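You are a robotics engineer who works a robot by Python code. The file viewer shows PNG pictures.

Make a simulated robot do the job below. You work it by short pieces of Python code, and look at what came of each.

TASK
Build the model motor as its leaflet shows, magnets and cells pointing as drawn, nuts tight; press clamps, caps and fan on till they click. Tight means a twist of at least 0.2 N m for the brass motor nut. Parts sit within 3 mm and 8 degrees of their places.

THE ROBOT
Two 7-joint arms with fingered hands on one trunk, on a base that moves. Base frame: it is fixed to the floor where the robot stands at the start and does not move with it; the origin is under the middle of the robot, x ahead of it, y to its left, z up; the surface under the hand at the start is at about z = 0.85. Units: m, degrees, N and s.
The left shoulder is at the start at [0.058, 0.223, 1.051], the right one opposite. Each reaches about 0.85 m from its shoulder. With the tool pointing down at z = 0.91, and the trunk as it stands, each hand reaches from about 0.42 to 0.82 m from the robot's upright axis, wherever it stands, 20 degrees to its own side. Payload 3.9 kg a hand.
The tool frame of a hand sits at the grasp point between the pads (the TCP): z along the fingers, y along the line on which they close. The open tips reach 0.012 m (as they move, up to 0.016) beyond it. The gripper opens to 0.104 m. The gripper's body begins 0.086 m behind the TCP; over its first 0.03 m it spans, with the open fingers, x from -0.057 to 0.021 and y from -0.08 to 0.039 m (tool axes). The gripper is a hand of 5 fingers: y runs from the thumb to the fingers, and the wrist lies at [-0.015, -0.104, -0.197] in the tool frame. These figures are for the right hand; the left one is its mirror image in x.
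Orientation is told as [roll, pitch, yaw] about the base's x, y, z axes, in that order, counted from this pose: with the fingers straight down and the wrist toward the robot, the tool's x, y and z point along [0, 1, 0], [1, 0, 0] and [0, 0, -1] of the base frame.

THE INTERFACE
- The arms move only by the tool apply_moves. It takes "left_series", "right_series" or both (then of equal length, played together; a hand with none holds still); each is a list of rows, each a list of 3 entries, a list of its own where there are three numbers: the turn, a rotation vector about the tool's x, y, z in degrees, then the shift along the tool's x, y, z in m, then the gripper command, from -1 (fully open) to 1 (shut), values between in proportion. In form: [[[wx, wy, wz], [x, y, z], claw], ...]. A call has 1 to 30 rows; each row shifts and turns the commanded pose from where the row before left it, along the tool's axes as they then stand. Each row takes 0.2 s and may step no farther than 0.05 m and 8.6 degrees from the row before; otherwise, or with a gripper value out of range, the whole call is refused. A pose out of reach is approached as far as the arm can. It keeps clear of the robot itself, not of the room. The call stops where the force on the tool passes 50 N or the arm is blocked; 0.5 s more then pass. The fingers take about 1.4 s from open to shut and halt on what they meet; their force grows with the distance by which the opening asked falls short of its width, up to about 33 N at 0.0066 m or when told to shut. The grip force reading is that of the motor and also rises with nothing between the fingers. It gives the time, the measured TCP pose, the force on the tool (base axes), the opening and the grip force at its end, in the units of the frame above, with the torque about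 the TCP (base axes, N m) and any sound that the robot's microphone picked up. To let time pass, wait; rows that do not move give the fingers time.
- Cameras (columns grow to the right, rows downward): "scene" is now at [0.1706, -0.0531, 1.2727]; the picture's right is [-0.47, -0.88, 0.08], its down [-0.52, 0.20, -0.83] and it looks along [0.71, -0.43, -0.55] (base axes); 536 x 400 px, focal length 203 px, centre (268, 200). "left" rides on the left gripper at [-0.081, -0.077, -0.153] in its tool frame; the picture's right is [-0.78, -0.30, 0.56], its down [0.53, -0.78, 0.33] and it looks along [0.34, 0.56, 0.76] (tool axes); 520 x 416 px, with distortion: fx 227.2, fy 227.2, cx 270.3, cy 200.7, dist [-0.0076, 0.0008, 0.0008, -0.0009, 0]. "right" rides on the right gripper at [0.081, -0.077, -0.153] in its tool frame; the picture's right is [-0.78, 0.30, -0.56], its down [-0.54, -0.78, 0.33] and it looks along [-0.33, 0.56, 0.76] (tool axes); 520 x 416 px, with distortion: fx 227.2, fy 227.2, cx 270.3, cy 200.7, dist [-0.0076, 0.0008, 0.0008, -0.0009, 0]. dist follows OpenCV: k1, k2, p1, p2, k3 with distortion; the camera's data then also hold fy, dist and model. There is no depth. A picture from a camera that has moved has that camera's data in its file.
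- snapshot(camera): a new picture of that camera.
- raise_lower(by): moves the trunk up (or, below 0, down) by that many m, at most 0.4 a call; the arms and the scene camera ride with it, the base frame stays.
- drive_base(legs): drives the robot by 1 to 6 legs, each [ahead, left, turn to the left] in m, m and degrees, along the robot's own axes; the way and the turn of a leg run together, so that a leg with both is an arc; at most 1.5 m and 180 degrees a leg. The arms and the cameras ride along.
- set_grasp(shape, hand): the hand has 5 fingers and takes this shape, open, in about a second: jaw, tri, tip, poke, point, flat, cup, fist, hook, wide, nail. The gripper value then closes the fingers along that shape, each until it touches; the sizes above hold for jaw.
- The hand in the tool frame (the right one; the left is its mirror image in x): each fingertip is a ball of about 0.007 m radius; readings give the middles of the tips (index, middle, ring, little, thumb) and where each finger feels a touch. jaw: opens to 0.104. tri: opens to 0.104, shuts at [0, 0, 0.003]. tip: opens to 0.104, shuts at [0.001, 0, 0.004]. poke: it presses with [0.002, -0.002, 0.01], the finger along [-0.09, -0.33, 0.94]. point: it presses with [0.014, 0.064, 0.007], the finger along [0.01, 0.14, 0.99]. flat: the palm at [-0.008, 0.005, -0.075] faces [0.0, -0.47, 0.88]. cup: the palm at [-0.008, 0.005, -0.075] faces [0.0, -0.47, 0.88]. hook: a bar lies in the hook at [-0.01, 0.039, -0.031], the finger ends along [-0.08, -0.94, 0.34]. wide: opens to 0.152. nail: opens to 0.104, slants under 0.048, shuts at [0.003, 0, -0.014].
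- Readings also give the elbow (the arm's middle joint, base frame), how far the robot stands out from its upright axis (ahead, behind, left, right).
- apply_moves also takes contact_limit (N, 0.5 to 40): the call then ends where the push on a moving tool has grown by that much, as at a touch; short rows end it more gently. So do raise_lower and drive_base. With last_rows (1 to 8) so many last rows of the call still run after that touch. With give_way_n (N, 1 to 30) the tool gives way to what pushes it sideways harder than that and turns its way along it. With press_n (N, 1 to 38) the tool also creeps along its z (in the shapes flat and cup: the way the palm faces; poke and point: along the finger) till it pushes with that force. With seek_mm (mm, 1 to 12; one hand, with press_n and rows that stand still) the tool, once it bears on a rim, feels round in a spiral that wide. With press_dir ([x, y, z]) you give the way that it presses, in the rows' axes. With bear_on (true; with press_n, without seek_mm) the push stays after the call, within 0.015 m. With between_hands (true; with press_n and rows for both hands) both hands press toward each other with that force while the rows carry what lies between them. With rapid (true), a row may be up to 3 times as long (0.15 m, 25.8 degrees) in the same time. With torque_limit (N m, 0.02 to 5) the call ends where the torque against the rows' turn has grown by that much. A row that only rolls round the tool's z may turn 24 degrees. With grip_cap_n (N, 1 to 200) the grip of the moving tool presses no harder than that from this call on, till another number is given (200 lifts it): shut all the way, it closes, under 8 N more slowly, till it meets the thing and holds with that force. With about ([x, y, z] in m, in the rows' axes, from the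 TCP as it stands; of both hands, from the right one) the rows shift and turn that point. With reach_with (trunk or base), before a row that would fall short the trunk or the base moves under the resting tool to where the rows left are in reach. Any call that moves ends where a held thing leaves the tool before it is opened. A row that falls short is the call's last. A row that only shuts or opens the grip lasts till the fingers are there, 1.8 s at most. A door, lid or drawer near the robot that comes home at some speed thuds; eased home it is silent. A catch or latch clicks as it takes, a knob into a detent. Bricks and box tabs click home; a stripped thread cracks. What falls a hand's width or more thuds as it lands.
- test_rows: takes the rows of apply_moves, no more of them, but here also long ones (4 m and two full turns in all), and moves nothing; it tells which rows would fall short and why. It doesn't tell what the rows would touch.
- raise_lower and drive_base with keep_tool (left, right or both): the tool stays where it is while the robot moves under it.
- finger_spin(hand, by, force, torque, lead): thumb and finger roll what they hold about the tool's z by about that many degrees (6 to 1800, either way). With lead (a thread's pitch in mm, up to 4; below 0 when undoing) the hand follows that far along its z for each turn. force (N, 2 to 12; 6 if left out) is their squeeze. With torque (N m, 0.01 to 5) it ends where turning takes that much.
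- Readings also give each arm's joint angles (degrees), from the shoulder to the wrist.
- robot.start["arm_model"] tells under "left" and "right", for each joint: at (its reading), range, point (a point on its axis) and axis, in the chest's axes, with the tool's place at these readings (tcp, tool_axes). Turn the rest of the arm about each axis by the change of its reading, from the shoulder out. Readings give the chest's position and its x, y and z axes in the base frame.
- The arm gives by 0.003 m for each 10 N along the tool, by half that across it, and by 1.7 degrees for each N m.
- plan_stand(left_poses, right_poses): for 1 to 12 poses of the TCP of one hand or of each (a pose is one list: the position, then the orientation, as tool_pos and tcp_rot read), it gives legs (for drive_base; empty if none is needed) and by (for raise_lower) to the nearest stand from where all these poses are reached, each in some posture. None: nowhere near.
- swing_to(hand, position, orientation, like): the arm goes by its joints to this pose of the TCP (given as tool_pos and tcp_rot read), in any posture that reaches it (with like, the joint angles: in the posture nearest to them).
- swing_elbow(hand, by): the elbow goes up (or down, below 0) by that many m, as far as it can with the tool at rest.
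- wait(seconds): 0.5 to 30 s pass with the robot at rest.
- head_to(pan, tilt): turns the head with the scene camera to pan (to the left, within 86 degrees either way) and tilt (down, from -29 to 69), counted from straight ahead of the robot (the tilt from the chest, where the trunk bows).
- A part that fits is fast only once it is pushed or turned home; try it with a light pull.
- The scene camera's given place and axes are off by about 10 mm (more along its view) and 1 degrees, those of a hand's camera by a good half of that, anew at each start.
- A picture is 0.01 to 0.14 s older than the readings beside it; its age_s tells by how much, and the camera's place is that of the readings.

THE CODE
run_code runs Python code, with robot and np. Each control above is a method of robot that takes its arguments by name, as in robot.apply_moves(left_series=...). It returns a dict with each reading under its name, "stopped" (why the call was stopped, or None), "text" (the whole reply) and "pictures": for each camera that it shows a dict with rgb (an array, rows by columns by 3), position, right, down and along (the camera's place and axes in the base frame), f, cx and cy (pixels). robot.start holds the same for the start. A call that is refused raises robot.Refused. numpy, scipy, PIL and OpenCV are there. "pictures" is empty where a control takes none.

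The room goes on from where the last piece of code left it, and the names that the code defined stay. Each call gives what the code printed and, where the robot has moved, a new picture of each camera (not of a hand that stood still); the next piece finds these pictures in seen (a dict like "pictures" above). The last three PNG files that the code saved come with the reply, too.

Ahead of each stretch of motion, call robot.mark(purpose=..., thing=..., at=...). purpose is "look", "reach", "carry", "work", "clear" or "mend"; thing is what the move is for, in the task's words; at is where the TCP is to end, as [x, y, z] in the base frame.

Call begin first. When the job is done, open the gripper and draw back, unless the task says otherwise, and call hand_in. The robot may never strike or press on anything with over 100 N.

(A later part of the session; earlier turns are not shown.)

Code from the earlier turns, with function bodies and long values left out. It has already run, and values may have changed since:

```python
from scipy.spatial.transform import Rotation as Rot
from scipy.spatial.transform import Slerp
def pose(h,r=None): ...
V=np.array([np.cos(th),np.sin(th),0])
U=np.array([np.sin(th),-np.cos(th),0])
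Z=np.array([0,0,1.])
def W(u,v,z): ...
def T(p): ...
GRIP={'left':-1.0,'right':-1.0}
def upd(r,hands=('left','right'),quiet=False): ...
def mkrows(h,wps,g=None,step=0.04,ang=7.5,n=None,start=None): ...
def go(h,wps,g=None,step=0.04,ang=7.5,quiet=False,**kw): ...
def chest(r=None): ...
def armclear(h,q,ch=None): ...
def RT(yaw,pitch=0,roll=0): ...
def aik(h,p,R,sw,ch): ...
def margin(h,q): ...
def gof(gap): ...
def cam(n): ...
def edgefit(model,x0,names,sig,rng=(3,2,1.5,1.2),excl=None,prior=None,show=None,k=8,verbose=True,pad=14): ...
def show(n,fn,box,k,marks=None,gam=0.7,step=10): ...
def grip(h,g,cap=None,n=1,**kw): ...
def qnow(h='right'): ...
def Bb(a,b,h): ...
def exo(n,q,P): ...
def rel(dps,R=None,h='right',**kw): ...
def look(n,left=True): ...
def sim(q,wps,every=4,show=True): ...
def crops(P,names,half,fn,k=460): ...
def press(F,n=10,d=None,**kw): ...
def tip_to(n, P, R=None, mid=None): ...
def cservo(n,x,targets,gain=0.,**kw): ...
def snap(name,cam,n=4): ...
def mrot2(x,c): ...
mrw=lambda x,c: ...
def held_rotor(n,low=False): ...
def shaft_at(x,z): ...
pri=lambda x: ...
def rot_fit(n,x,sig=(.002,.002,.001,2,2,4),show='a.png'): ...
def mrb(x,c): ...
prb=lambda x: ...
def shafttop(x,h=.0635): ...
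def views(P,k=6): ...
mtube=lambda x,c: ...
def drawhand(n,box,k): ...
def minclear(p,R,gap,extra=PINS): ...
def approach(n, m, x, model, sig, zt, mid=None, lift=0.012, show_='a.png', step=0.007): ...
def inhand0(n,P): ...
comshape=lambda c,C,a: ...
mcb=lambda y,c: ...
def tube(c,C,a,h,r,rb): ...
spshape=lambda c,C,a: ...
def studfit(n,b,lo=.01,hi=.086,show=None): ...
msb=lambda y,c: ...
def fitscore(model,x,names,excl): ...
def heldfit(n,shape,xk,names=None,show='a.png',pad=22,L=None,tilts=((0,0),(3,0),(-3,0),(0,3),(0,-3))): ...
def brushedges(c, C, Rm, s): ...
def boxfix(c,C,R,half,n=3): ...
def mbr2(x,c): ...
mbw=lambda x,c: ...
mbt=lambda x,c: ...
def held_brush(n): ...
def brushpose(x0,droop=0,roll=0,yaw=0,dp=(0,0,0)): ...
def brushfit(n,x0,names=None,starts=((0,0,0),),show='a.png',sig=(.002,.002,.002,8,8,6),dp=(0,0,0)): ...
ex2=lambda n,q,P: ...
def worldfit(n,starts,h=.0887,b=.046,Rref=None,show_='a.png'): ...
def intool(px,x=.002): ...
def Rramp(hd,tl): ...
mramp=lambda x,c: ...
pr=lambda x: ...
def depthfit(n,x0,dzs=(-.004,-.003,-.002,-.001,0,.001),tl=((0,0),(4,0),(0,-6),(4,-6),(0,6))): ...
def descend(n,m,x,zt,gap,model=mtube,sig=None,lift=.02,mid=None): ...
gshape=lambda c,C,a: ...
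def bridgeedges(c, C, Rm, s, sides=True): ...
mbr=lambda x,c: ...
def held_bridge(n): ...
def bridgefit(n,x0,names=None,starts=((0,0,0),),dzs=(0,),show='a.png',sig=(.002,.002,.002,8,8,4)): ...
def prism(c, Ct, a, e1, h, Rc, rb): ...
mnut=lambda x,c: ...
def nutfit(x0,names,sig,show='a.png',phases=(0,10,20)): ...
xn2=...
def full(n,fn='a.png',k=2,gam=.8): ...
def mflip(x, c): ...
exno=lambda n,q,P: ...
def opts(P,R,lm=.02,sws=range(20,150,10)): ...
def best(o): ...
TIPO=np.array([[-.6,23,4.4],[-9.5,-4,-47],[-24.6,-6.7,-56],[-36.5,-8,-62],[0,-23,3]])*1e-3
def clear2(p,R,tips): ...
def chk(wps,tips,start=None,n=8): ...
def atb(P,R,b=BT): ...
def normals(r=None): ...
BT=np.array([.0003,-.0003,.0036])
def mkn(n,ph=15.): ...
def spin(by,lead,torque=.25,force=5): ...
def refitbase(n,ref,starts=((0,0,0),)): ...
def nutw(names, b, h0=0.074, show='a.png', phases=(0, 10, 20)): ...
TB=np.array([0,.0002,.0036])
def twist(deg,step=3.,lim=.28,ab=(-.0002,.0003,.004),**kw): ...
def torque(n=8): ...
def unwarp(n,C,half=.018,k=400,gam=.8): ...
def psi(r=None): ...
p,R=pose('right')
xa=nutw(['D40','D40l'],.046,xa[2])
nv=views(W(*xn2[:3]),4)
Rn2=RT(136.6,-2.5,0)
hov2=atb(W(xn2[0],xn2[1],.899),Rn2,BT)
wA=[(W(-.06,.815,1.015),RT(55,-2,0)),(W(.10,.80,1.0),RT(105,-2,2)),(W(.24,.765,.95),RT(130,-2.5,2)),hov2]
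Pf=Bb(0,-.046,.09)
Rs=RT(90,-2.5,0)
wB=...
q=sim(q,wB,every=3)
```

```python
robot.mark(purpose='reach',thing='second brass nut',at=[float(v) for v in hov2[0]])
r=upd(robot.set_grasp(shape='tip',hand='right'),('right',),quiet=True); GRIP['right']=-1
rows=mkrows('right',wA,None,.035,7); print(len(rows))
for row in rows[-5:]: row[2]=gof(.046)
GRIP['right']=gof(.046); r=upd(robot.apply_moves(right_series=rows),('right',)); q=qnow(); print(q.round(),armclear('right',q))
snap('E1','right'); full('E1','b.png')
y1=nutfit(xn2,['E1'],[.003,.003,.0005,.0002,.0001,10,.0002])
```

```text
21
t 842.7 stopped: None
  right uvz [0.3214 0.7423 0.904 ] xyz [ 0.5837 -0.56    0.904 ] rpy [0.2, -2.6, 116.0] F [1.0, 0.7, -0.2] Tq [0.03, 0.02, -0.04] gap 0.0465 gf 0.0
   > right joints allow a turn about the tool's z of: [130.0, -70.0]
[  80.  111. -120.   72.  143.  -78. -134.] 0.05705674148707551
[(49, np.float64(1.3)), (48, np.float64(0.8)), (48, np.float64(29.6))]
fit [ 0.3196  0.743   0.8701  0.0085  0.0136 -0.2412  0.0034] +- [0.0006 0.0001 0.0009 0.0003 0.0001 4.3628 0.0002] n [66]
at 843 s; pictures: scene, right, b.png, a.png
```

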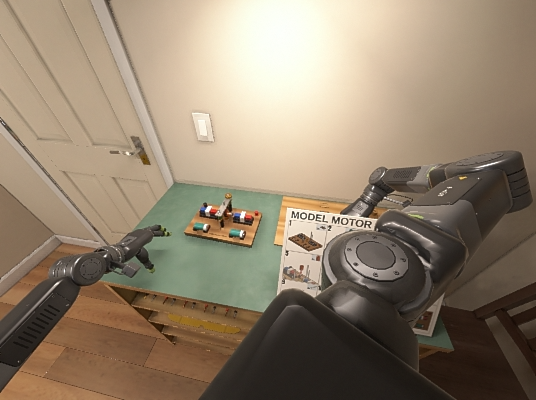

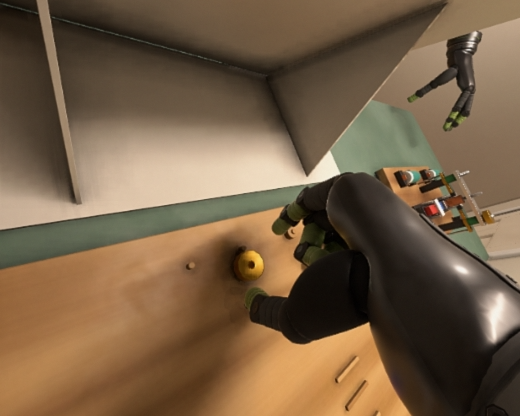

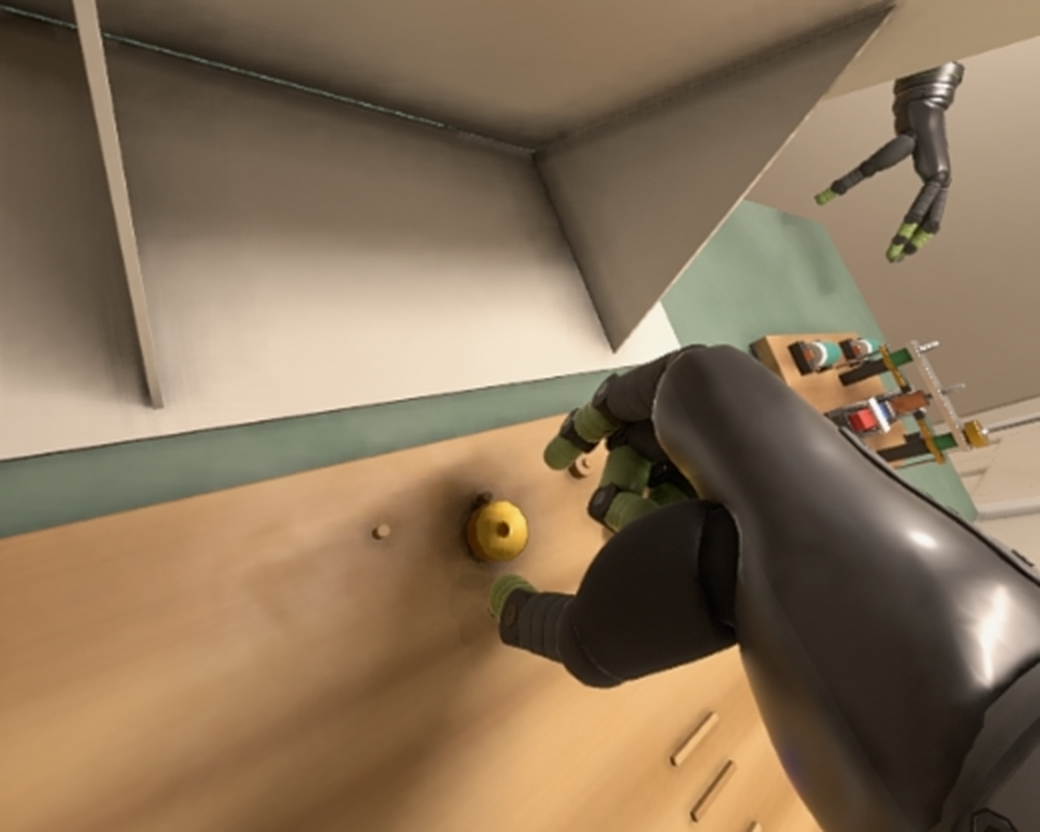

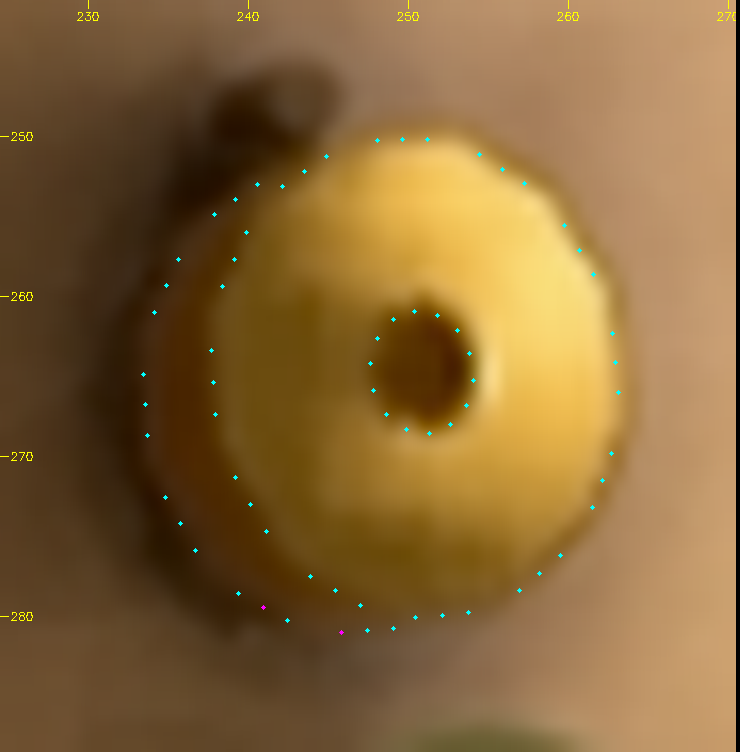

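```python
R=pose('right')[1]
p1=tip_to('E1',W(y1[0],y1[1],.8667),mid=BT)
robot.mark(purpose='reach',thing='second brass nut',at=[float(v) for v in p1])
go('right',[(p1+Z*.007,R)],g=gof(.035),step=.007)
r=go('right',[(p1-Z*.003,R)],step=.002,contact_limit=1.8); print(r['right_fingertips'])
snap('E2','right'); c=cam('E2')
y2=edgefit(mnut,y1,['E2'],[.002,.002,.0007,.0002,.0001,4,.0001],excl=exo,show='a.png',pad=25)
e=c['R'].T@(W(*y2[:3])-c['p']); cp=c['R'].T@(c['position']-c['p']); print('nut top in tool',(1e3*e).round(1),'if its top is at z=0.3:',(1e3*(e+(cp-e)*(.0003-e[2])/(cp-e)[2])).round(1))
```

```text
t 844.4 stopped: None
  right uvz [0.3171 0.7433 0.8773] xyz [ 0.5862 -0.5563  0.8773] rpy [0.2, -2.6, 116.0] F [0.5, -0.9, -0.1] Tq [-0.03, 0.03, 0.02] gap 0.0361 gf 0.1
   > right joints allow a turn about the tool's z of: [130.0, -70.0]
t 846.0 stopped: stopped in row 6 (right hand): the force on the tool changed by as much as was asked; the commanded pose now lies on the row's line, as far along as the tool got
  right uvz [0.3184 0.7424 0.8708] xyz [ 0.5849 -0.5572  0.8708] rpy [0.2, -2.5, 116.0] F [-0.3, 0.6, 1.2] Tq [-0.06, -0.01, 0.02] gap 0.0365 gf 0.0
   > right_touch: [-, -, -, -, [0.0035, -0.0296, 0.0125]]
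   > right joints allow a turn about the tool's z of: [130.0, -60.0]
   > stopped in row 6 (right hand): the force on the tool changed by as much as was asked; the commanded pose now lies on the row's line, as far along as the tool got
[[-0.0001, 0.0244, 0.0033], [-0.0088, -0.0047, -0.0474], [-0.025, -0.0071, -0.0547], [-0.0364, -0.0083, -0.062], [0.0006, -0.0259, 0.0041]]
fit [ 0.3188  0.7425  0.8706  0.0087  0.0136 -0.8972  0.0032] +- [0.0008 0.0001 0.0012 0.0003 0.0001 3.7225 0.0001] n [66]
nut top in tool [ 0.3 -0.4  0.2] if its top is at z=0.3: [ 0.2 -0.3  0.3]
at 846 s; pictures: scene, right, a.png
```

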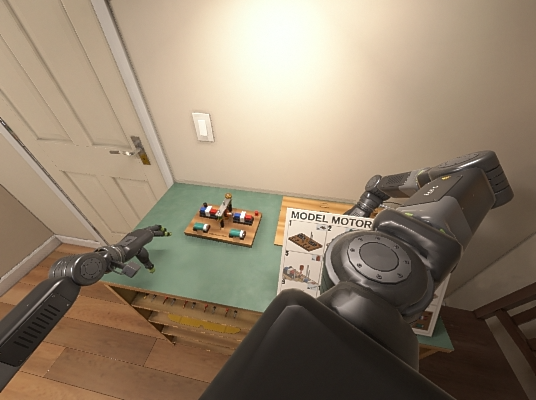

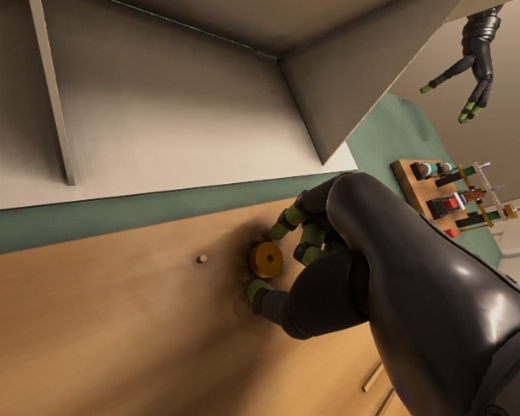

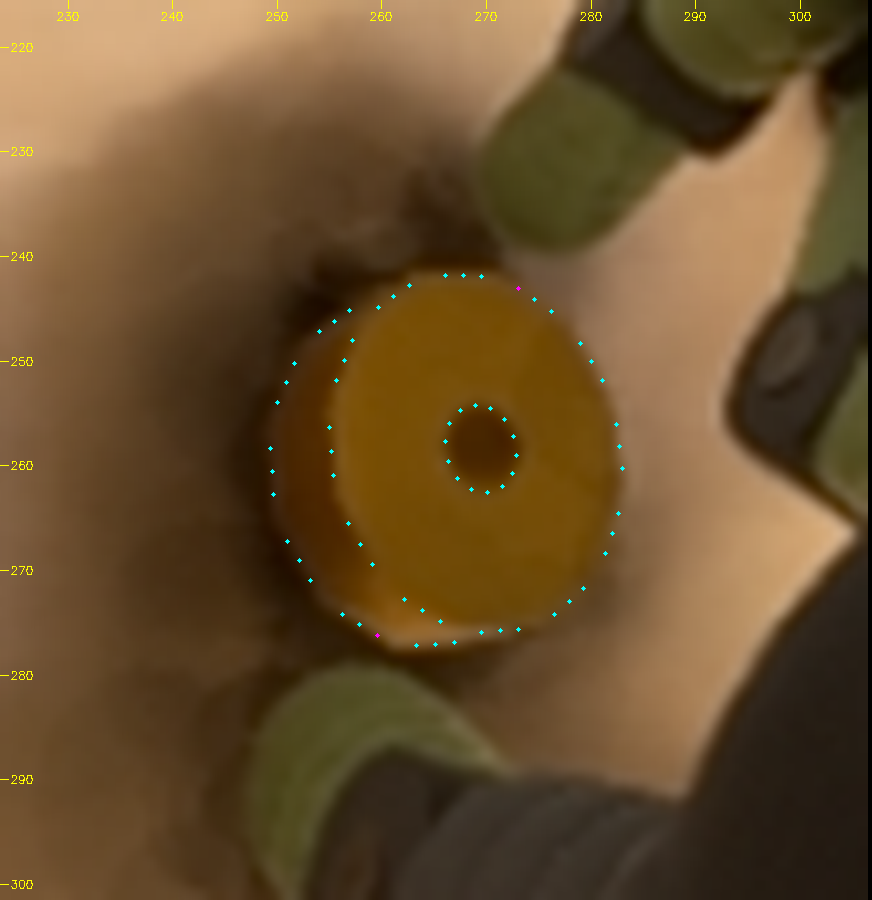

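```python
GRIP['right']=1; r=press(1.2,9,grip_cap_n=3.5); print(r['right_fingertips']); normals()
snap('E3','right')
if r['right_gripper_force']>2.5:
    Pf=Bb(0,-.046,.09); robot.mark(purpose='carry',thing='second brass nut',at=[float(v) for v in Pf+Z*.024])
    r=rel([Z*.003+V*.0005,Z*.014+V*.002],step=.003); normals(); snap('E4','right')
    show('E3','a.png',(235,220,305,300),10); show('E4','b.png',(235,220,305,300),10)
```

```text
t 849.4 stopped: None
  right uvz [0.3187 0.7422 0.8706] xyz [ 0.5846 -0.5574  0.8706] rpy [0.2, -2.6, 116.0] F [0.5, -0.5, 1.4] Tq [0.02, 0.0, 0.01] gap 0.0212 gf 3.6
   > left_mean force: [-0.23, -0.04, -0.01]
   > right_mean force: [0.02, -0.15, 1.33]
   > right_touch: [[0.0003, 0.0122, 0.0047], -, -, -, [0.0011, -0.014, 0.003]]
   > right joints allow a turn about the tool's z of: [130.0, -60.0]
[[0.0002, 0.0172, 0.0042], [-0.0087, -0.0037, -0.0534], [-0.0244, -0.006, -0.0612], [-0.0361, -0.0068, -0.0669], [-0.0004, -0.0194, 0.0031]]
  finger 0 touch-tip tool [ 0.1 -5.   0.5] uvz [ 3.5  3.5 -0.7]
  finger 4 touch-tip tool [ 1.5  5.4 -0.1] uvz [-2.6 -4.9  0.4]
t 851.3 stopped: None
  right uvz [0.3195 0.7449 0.8841] xyz [ 0.5868 -0.5591  0.8841] rpy [0.2, -2.6, 116.0] F [-0.1, 0.3, 0.0] Tq [0.01, -0.02, 0.01] gap 0.021 gf 3.5
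   > right_touch: [[-0.001, 0.0117, 0.0047], -, -, -, [0.0, -0.0136, 0.0026]]
   > right joints allow a turn about the tool's z of: [130.0, -70.0]
  finger 0 touch-tip tool [-1.2 -5.5  0.5] uvz [ 2.9  4.8 -0.8]
  finger 4 touch-tip tool [ 1.3  5.2 -0.6] uvz [-2.6 -4.6  0.8]
at 851 s; pictures: scene, right, a.png, b.png
```

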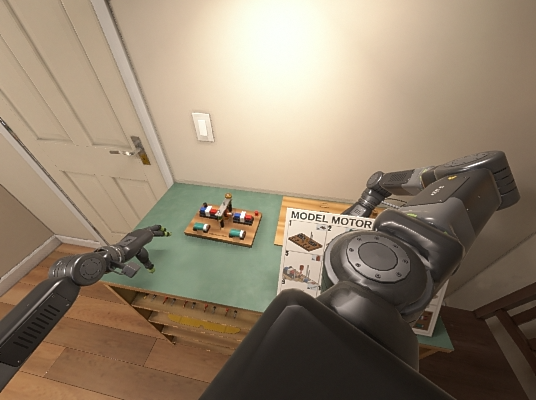

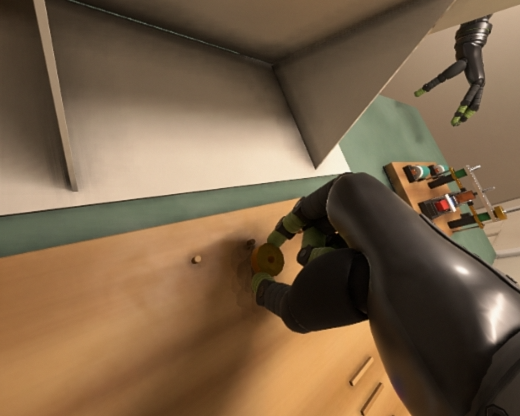

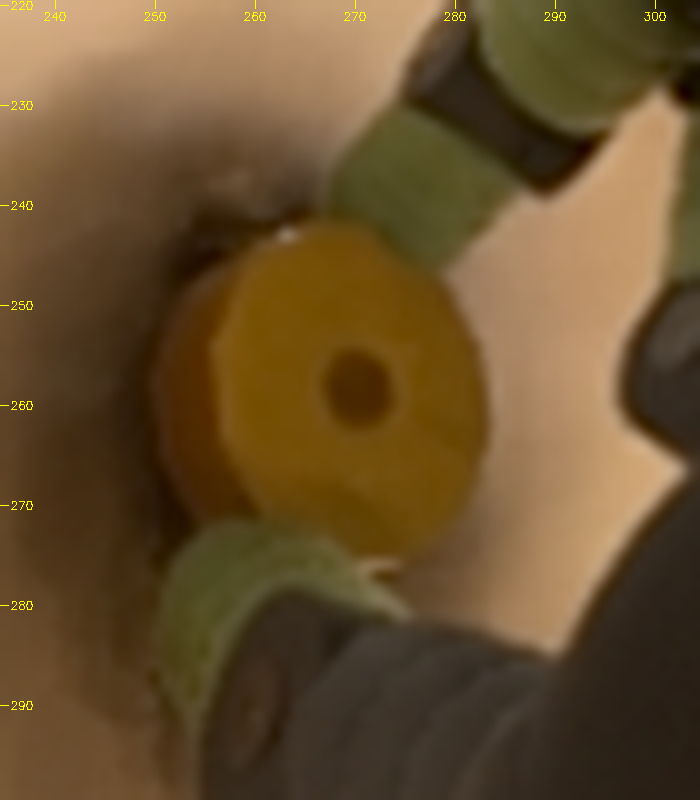

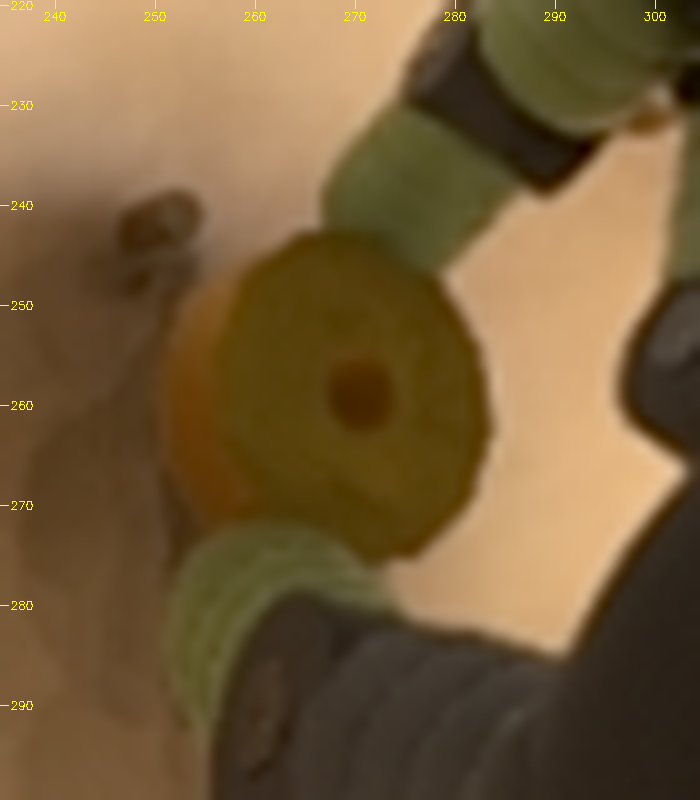

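```python
p,R=pose('right'); Rs=Rot.from_rotvec(Z*np.radians(88.7-136.4)).as_matrix()@R; sl=Slerp([0,1],Rot.from_matrix([R,Rs]))
NB=np.array([-.0003,-.0005,.0125]); tgt=Pf+Z*.010-Rs@NB
wps=[(W(.305,.75,.905),sl(.02).as_matrix()),(W(.25,.77,.925),sl(.1).as_matrix()),(W(.10,.79,.955),sl(.5).as_matrix()),(W(-.03,.765,.982),sl(.82).as_matrix()),(tgt+U*.03+V*.006+Z*.003,Rs),(tgt,Rs)]
q=sim(qnow(),wps,every=4); chk(wps,TIPO*[1,.82,1],None,8); print(T(tgt))
qs=[]; 
robot.mark(purpose='carry',thing='second brass nut',at=[float(v) for v in tgt])
rows=mkrows('right',wps,None,.021,4); print(len(rows)); assert len(rows)<=30
r=upd(robot.apply_moves(right_series=rows),('right',)); print(r['right_joint angles']); normals()
look('E5'); full('E5','b.png')
xk=heldfit('E5',mkn('E5'),[-.0003,-.0005,.0122,2.5,0],tilts=((0,0),),pad=12); sf=studfit('E5',-.046,lo=.076,hi=.088)
```

```text
[0.265 0.765 0.92 ] yaw  133 [  80  107 -115   72  143  -77 -124] sw 59 leaf 70 wall 97
   [0.153 0.783 0.944] yaw  119 [  81  102 -107   80  141  -65 -100] sw 68 leaf 82 wall 97
   [0.041 0.779 0.967] yaw  106 [  81   95 -101   88  131  -50  -71] sw 75 leaf 74 wall 124
   [-0.07   0.75   0.985] yaw   94 [ 82  85 -97  95 109 -40 -33] sw 80 leaf 69 wall 173
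   [-0.159  0.722  0.985] yaw   89 [ 84  73 -98  94  92 -37  -8] sw 81 leaf 79 wall 210
   err 0.0002 min leaf 55 wall 94 margin 20 end [ 84  73 -98  94  92 -37  -8] sw 81
     [0.29  0.755 0.91 ] {}
     [0.227 0.773 0.93 ] {}
     [0.151 0.783 0.945] {}
     [0.077 0.786 0.96 ] {}
     [0.002 0.771 0.975] {}
     [-0.071  0.75   0.985] {}
     [-0.128  0.728  0.988] {'frame': (9, 0)}
     [-0.159  0.722  0.985] {'frame': (6, 0)}
[-0.1586  0.7222  0.9852]
26
t 857.7 stopped: None
  right uvz [-0.1556  0.7209  0.9868] xyz [ 0.7299 -0.1054  0.9868] rpy [-0.2, -2.8, 68.4] F [-0.1, -0.5, -0.6] Tq [0.02, -0.04, -0.01] gap 0.0237 gf 3.8
   > right_touch: [[-0.0002, 0.0124, 0.0027], -, -, -, [0.0005, -0.013, 0.003]]
   > right joints allow a turn about the tool's z of: [180.0, -150.0]
[85.5, 73.7, -99.0, 95.6, 90.9, -37.1, -6.0]
  finger 0 touch-tip tool [-0.1 -4.7  0.8] uvz [ 4.7  0.  -1. ]
  finger 4 touch-tip tool [-0.3  5.9 -0.2] uvz [-5.9  0.4  0.5]
  locate E5 rot [ 0.02 -0.01  0.07] shift mm [-2.21  0.15 -1.43] n 191 score 141 med|r| 0.17
  locate E5l rot [-0.06  0.06  0.03] shift mm [ 0.8   0.99 -0.63] n 215 score 151 med|r| 0.17
fit [ 0.0004 -0.0012  0.0115  1.5364 -0.4516] +- [0.0002 0.0003 0.0001 0.9477 0.6641] n [42, 64]
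  score 87
  part base at [  1.5 -47.8 101.1] mm; leans (a,b) [ 1.3 -0.6]
  stud [  0.17 -46.     2.83]
at 858 s; pictures: scene, right, b.png, a.png
```

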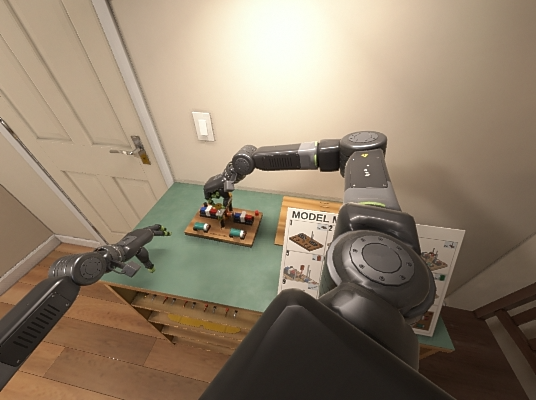

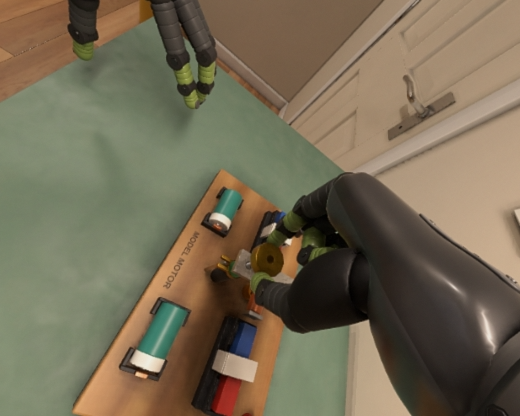

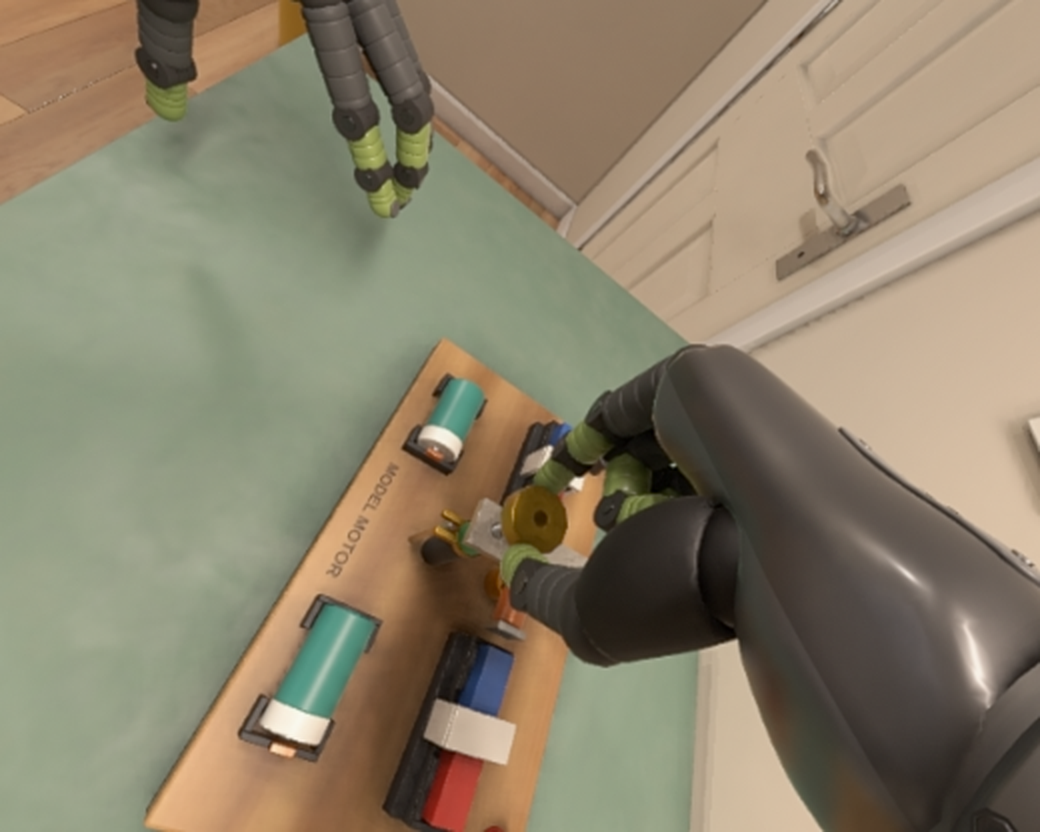

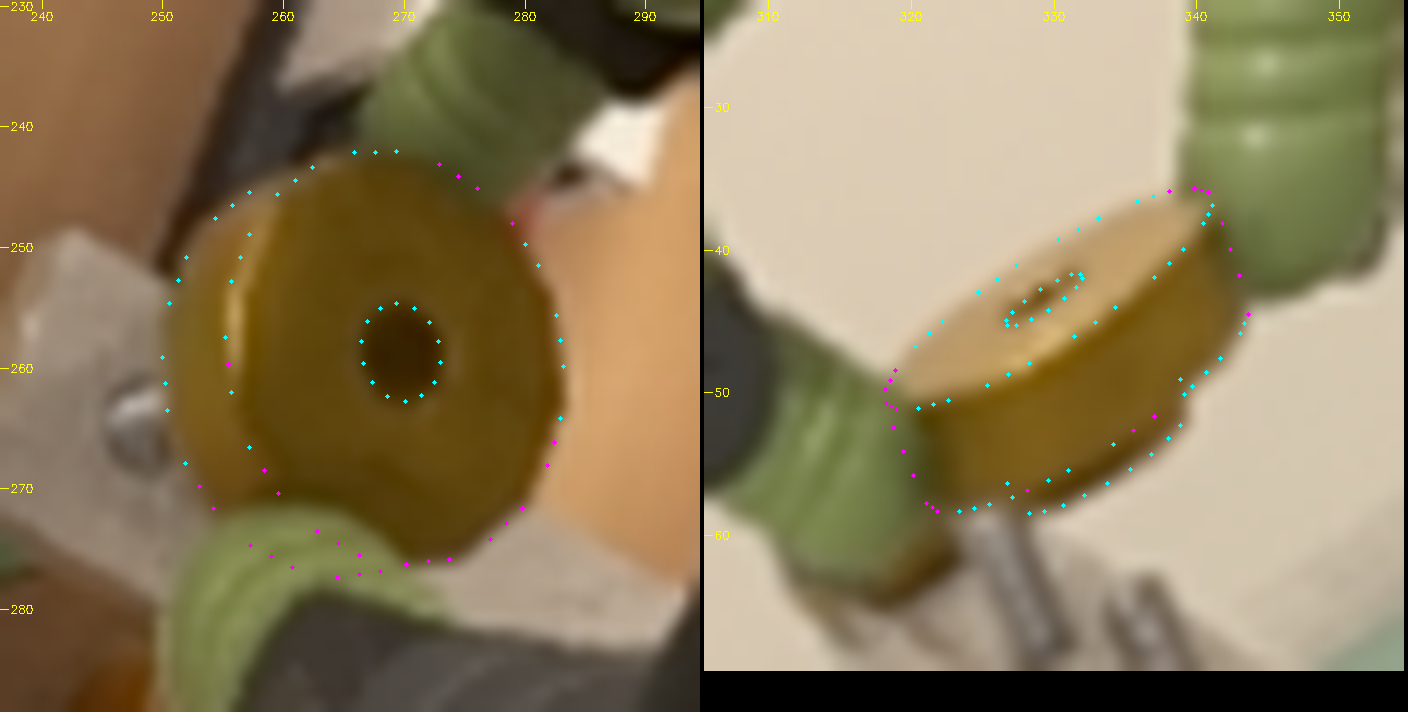

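```python
r=cservo('E5',xk,[Bb(.0001,-.046,.0935)],gain=.7,step=.004,contact_limit=2.)
look('E6'); xk=heldfit('E6',mkn('E6'),xk,tilts=((0,0),),pad=12)
```

```text
t 858.9 stopped: None
  right uvz [-0.1595  0.7208  0.9793] xyz [ 0.7312 -0.1018  0.9793] rpy [0.3, -2.1, 68.4] F [-0.3, 0.6, -0.2] Tq [0.02, 0.0, -0.02] gap 0.0237 gf 3.4
   > right_touch: [[-0.0001, 0.0125, 0.003], -, -, -, [0.0008, -0.0128, 0.0037]]
   > right joints allow a turn about the tool's z of: [180.0, -150.0]
  locate E6 rot [-0.   -0.02  0.04] shift mm [-1.01  1.54 -1.69] n 183 score 131 med|r| 0.2
  locate E6l rot [-0.03  0.05  0.02] shift mm [ 0.83  1.21 -0.74] n 215 score 152 med|r| 0.17
fit [ 0.0002 -0.0011  0.0117  0.7747 -0.8288] +- [0.0002 0.0003 0.0001 1.0212 0.788 ] n [41, 63]
  score 82
  part base at [ -1.2 -46.4  93.2] mm; leans (a,b) [ 1.3 -0.5]
at 859 s; pictures: scene, right, a.png
```

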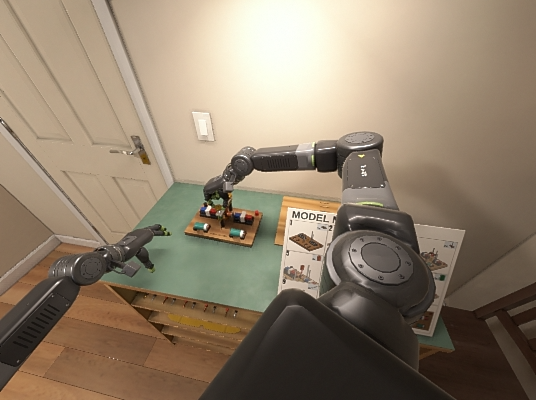

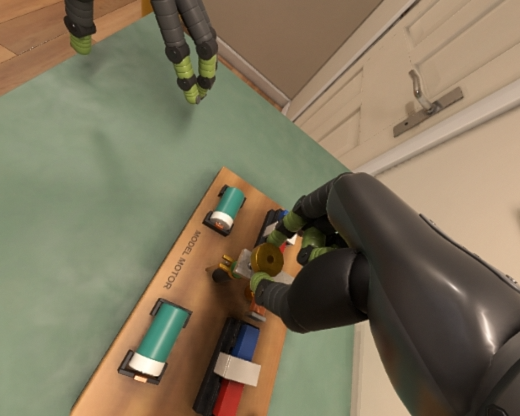

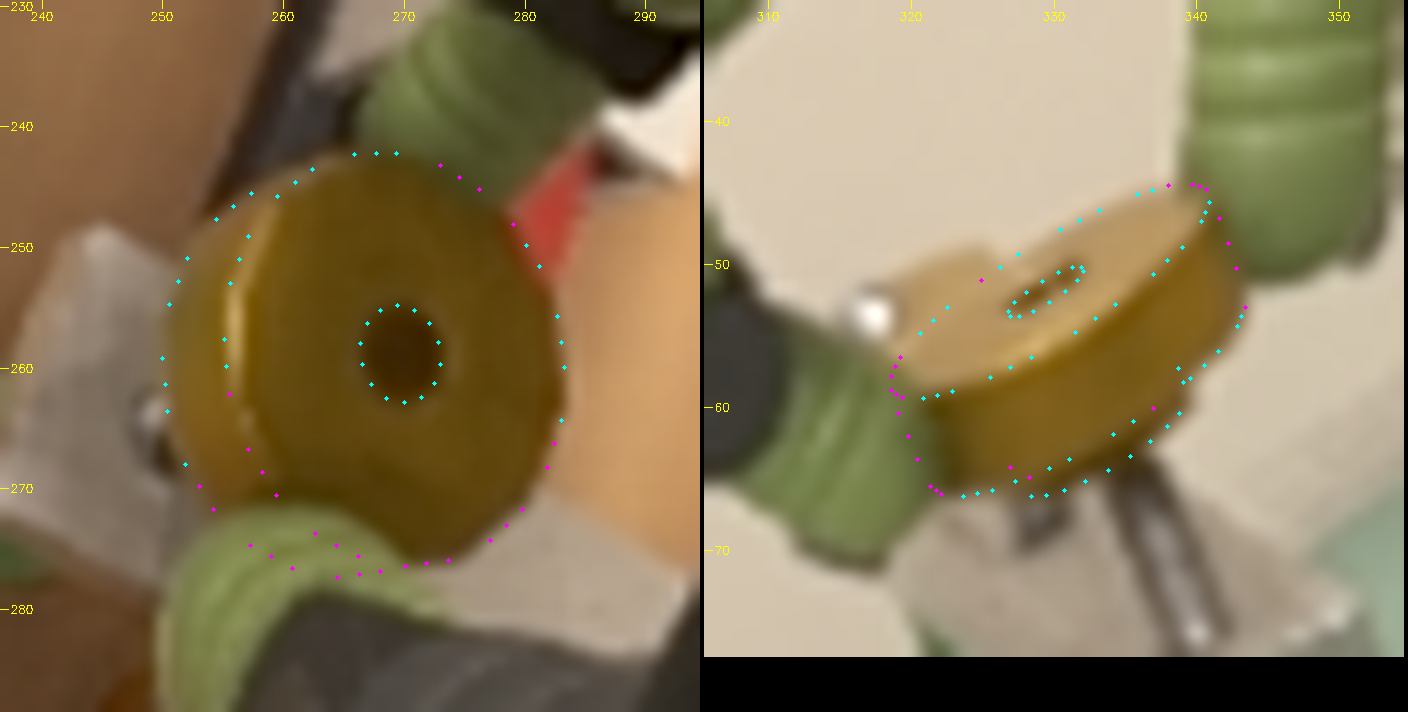

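```python
r=cservo('E6',xk,[Bb(0,-.046,.0915),Bb(0,-.046,.0765)],gain=0,step=.002,contact_limit=1.8); normals()
look('E7'); xk=heldfit('E7',mkn('E7'),xk,tilts=((0,0),),pad=22)
```

```text
t 861.5 stopped: stopped in row 11 (right hand): the force on the tool changed by as much as was asked; the commanded pose now lies on the row's line, as far along as the tool got
  right uvz [-0.1576  0.7222  0.9645] xyz [ 0.7319 -0.104   0.9645] rpy [0.3, -2.1, 68.4] F [0.2, -0.9, -1.3] Tq [-0.04, 0.03, 0.02] gap 0.0237 gf 3.2
   > right_touch: [[0.0005, 0.0122, 0.0026], -, -, -, [0.0006, -0.0132, 0.0027]]
   > right joints allow a turn about the tool's z of: [180.0, -150.0]
   > stopped in row 11 (right hand): the force on the tool changed by as much as was asked; the commanded pose now lies on the row's line, as far along as the tool got
  finger 0 touch-tip tool [ 0.6 -4.9 -1.2] uvz [ 4.9 -0.7  1. ]
  finger 4 touch-tip tool [-0.2  5.7 -0.5] uvz [-5.7  0.3  0.7]
  locate E7 rot [-0.01  0.    0.06] shift mm [-1.57  0.37 -1.42] n 177 score 131 med|r| 0.16
  locate E7l rot [-0.04  0.06  0.03] shift mm [ 0.92  1.22 -0.79] n 216 score 154 med|r| 0.15
fit [-0.0006 -0.0009  0.0119  2.0416 -1.58  ] +- [0.0003 0.0003 0.0002 1.1454 0.7831] n [36, 60]
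  score 69
  part base at [ -0.1 -45.3  78.5] mm; leans (a,b) [ 0.1 -1.3]
at 862 s; pictures: scene, right, a.png
```

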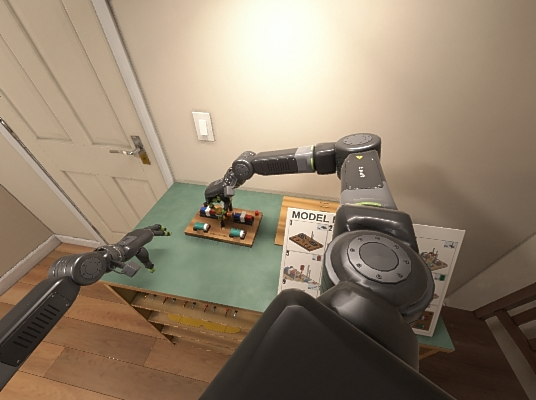

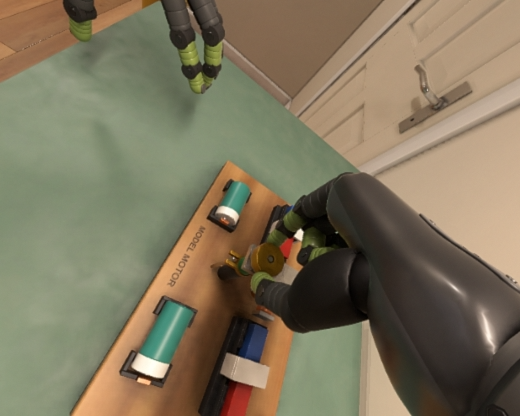

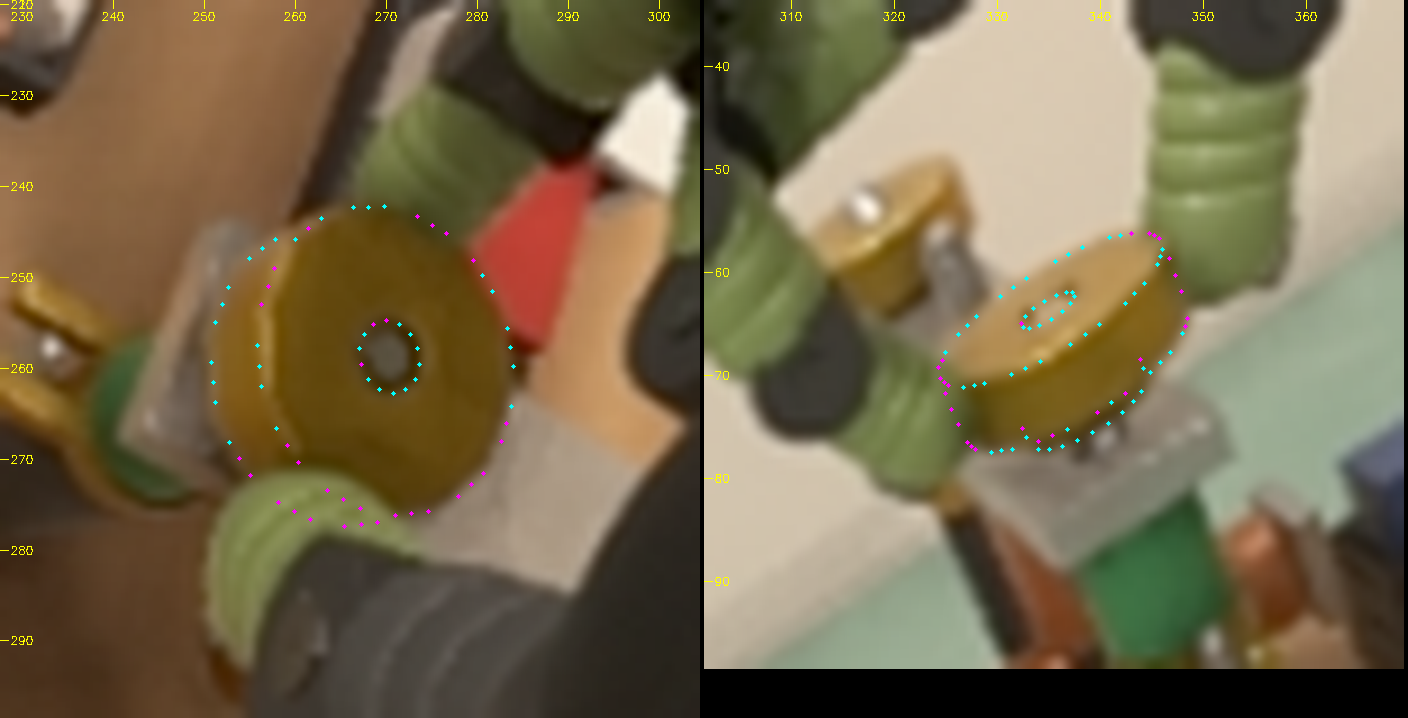

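```python
def spin(by,lead=1.,force=5):
    r=upd(robot.finger_spin(hand='right',by=by,force=force,lead=lead),('right',)); print([l for l in r['text'].split('\n') if not l.startswith(('left_','right_','chest','head','stands','robot x','trunk'))]); return r
robot.mark(purpose='work',thing='second brass nut',at=[float(v) for v in pose('right')[0]-Z*.004])
r=spin(1000)
look('E8'); xb=nutw(['E8','E8l'],-.046,.0757); c=cam('E8'); print('nut middle in tool',(1e3*c['R'].T@(Bb(0,-.046,xb[2]+.008)-c['p'])).round(1))
```

```text
t 909.2 stopped: None
  right uvz [-0.158   0.7236  0.9629] xyz [ 0.7333 -0.1041  0.9629] rpy [0.3, -1.6, 68.4] F [0.2, -0.3, -0.5] Tq [-0.02, 0.0, -0.02] gap 0.03 gf 0.0
   > fingers rolled: 1000.0
   > strokes: 24
['clock: 909.2', 'fingers rolled: 1000.0', 'strokes: 24']
  locate E8 rot [ 0.02 -0.    0.06] shift mm [-0.64 -0.63 -1.56] n 175 score 124 med|r| 0.14
  locate E8l rot [-0.05  0.06  0.03] shift mm [ 0.88  1.09 -0.65] n 215 score 152 med|r| 0.17
  nut a,b,h [ -0.14 -45.84  75.82] phase 28.4 [(63, 4.6), (63, 28.4), (63, 28.4)]
nut middle in tool [ 0.4 -0.2  4.8]
at 909 s; pictures: scene, right, a.png
```

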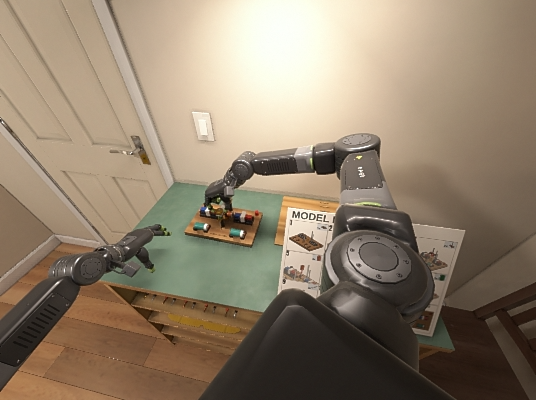

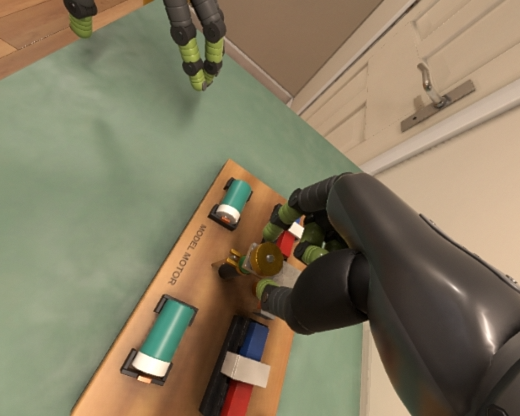

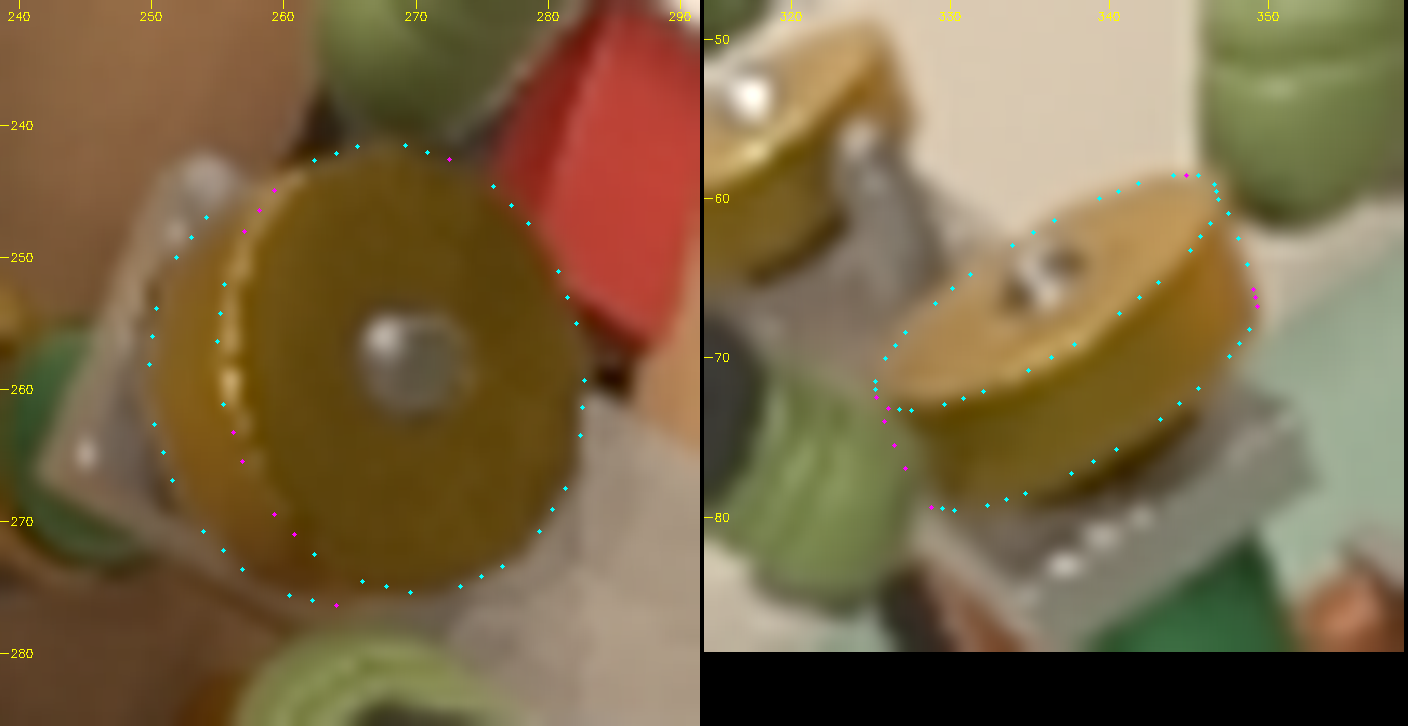

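```python
r=spin(480,lead=1.,force=6)
look('E9'); xb=nutw(['E9','E9l'],-.046,.0748); c=cam('E9'); print('nut middle in tool',(1e3*c['R'].T@(Bb(0,-.046,xb[2]+.008)-c['p'])).round(1))
```

```text
t 937.5 stopped: None
  right uvz [-0.1585  0.7225  0.9612] xyz [ 0.7324 -0.1033  0.9612] rpy [0.3, -1.6, 68.4] F [-0.1, -0.2, -0.1] Tq [-0.01, 0.01, 0.01] gap 0.027 gf 0.0
   > left_mean force: [-0.19, 0.06, 0.0]
   > right_mean force: [0.32, 0.15, 0.24]
   > fingers rolled: 481.0
   > strokes: 13
['clock: 937.5', 'fingers rolled: 481.0', 'strokes: 13']
  locate E9 rot [ 0.   -0.01  0.07] shift mm [-0.52  0.19 -1.57] n 166 score 120 med|r| 0.18
  locate E9l rot [-0.04  0.06  0.03] shift mm [ 0.82  1.05 -0.63] n 211 score 146 med|r| 0.23
  nut a,b,h [ -0.05 -46.07  74.74] phase 13.3 [(61, 13.6), (61, 13.3), (55, 12.8)]
nut middle in tool [ 0.1 -0.5  4.2]
at 937 s; pictures: scene, right, a.png
```

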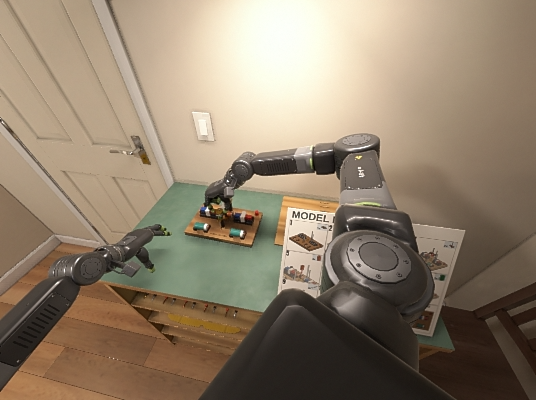

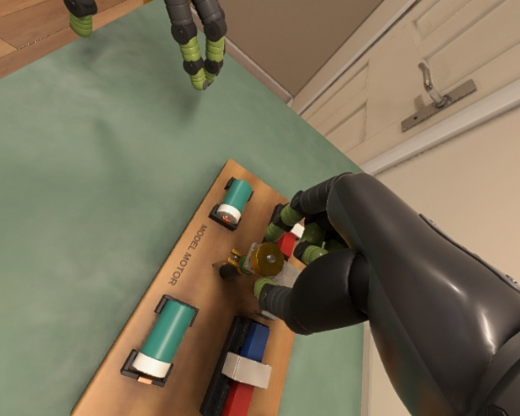

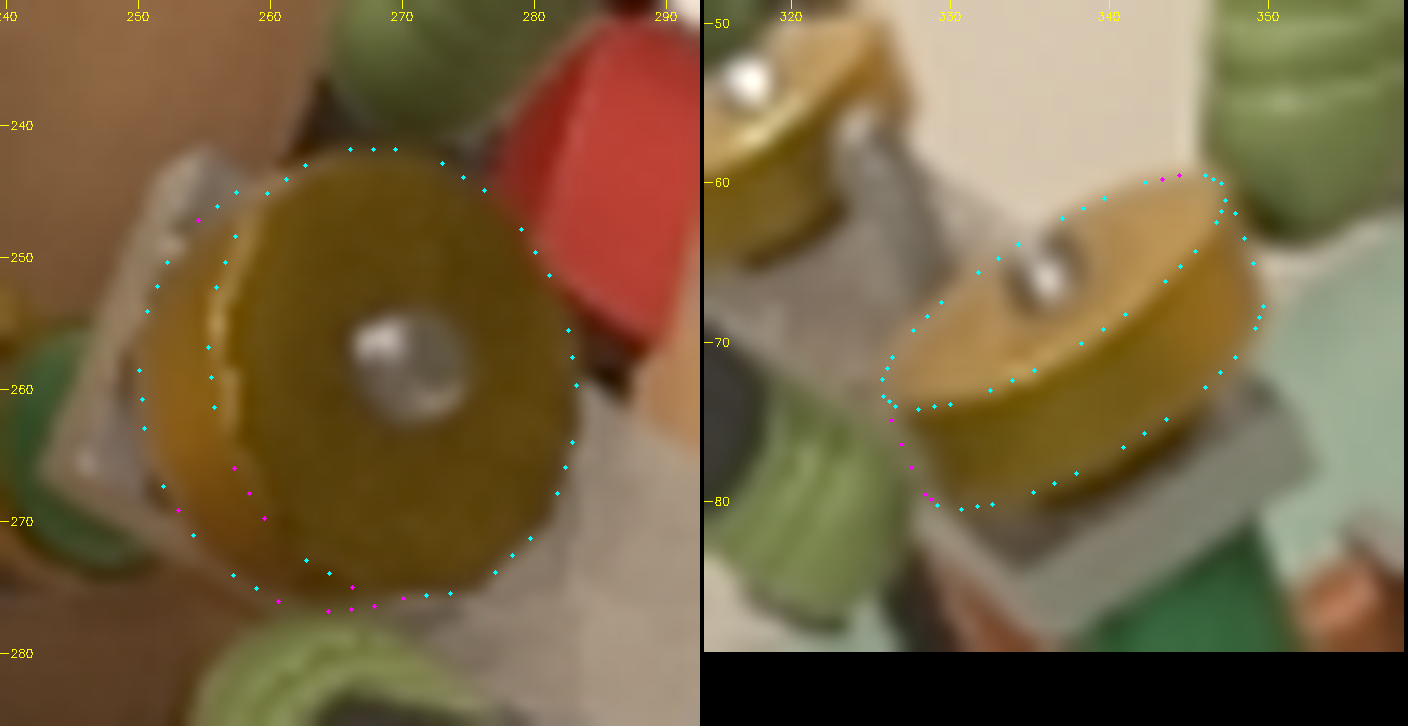

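```python
Rt=RT(118.3,-1,0); Pn=Bb(0,-.046,xb[2]+.0083)
p1=tip_to('E9',Pn,Rt,mid=TB); p,R=pose('right')
q=sim(qnow(),[(p1+Z*.016,Rt)],show=False); sim(q,[(p1,Rt),(p1,RT(60,-1,0))],show=False)
robot.mark(purpose='reach',thing='second brass nut',at=[float(v) for v in p1])
go('right',[(p+Z*.005,R),(p1+Z*.016,Rt)],g=gof(.045),step=.006,ang=7)
r=upd(robot.set_grasp(shape='tri',hand='right'),('right',),quiet=True); GRIP['right']=-1
r=go('right',[(p1,Rt)],g=gof(.042),step=.004,contact_limit=3); print(r['right_fingertips'])
look('E10'); xb=nutw(['E10','E10l'],-.046,xb[2]); c=cam('E10'); e=c['R'].T@(Bb(0,-.046,xb[2]+.008)-c['p']); print('nut middle in tool',(1e3*e).round(1))
```

```text
err 0.0000 min leaf 66 wall 158 margin 44 end [ 80  67 -91  78 120 -54 -58] sw 84
   err 0.0000 min leaf 56 wall 158 margin 42 end [  85   71 -103  102   54  -45   51] sw 79
t 939.2 stopped: None
  right uvz [-0.1568  0.7228  0.9759] xyz [ 0.7321 -0.105   0.9759] rpy [0.4, -1.2, 97.9] F [-0.4, -1.2, -0.1] Tq [-0.02, -0.01, 0.02] gap 0.0421 gf 0.1
   > right joints allow a turn about the tool's z of: [210.0, -120.0]
t 942.0 stopped: None
  right uvz [-0.1595  0.7207  0.9608] xyz [ 0.7311 -0.1017  0.9608] rpy [-0.2, -1.2, 98.3] F [0.1, 0.0, -0.2] Tq [0.0, -0.01, -0.01] gap 0.0414 gf 0.2
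   > right joints allow a turn about the tool's z of: [210.0, -120.0]
[[0.0089, 0.0288, 0.0038], [-0.0096, 0.0287, 0.0038], [-0.0248, -0.0071, -0.0565], [-0.0371, -0.0075, -0.062], [-0.0005, -0.0279, 0.003]]
  locate E10 rot [-0.04 -0.02  0.06] shift mm [ 0.56  0.67 -0.45] n 202 score 128 med|r| 0.25
  locate E10l rot [-0.07  0.07  0.02] shift mm [ 0.77  1.11 -0.75] n 232 score 155 med|r| 0.23
  nut a,b,h [  0.24 -46.07  74.7 ] phase 15.1 [(62, 12.2), (61, 16.1), (60, 11.9)]
nut middle in tool [-0.8 -0.9  4.9]
at 942 s; pictures: scene, right, a.png
```

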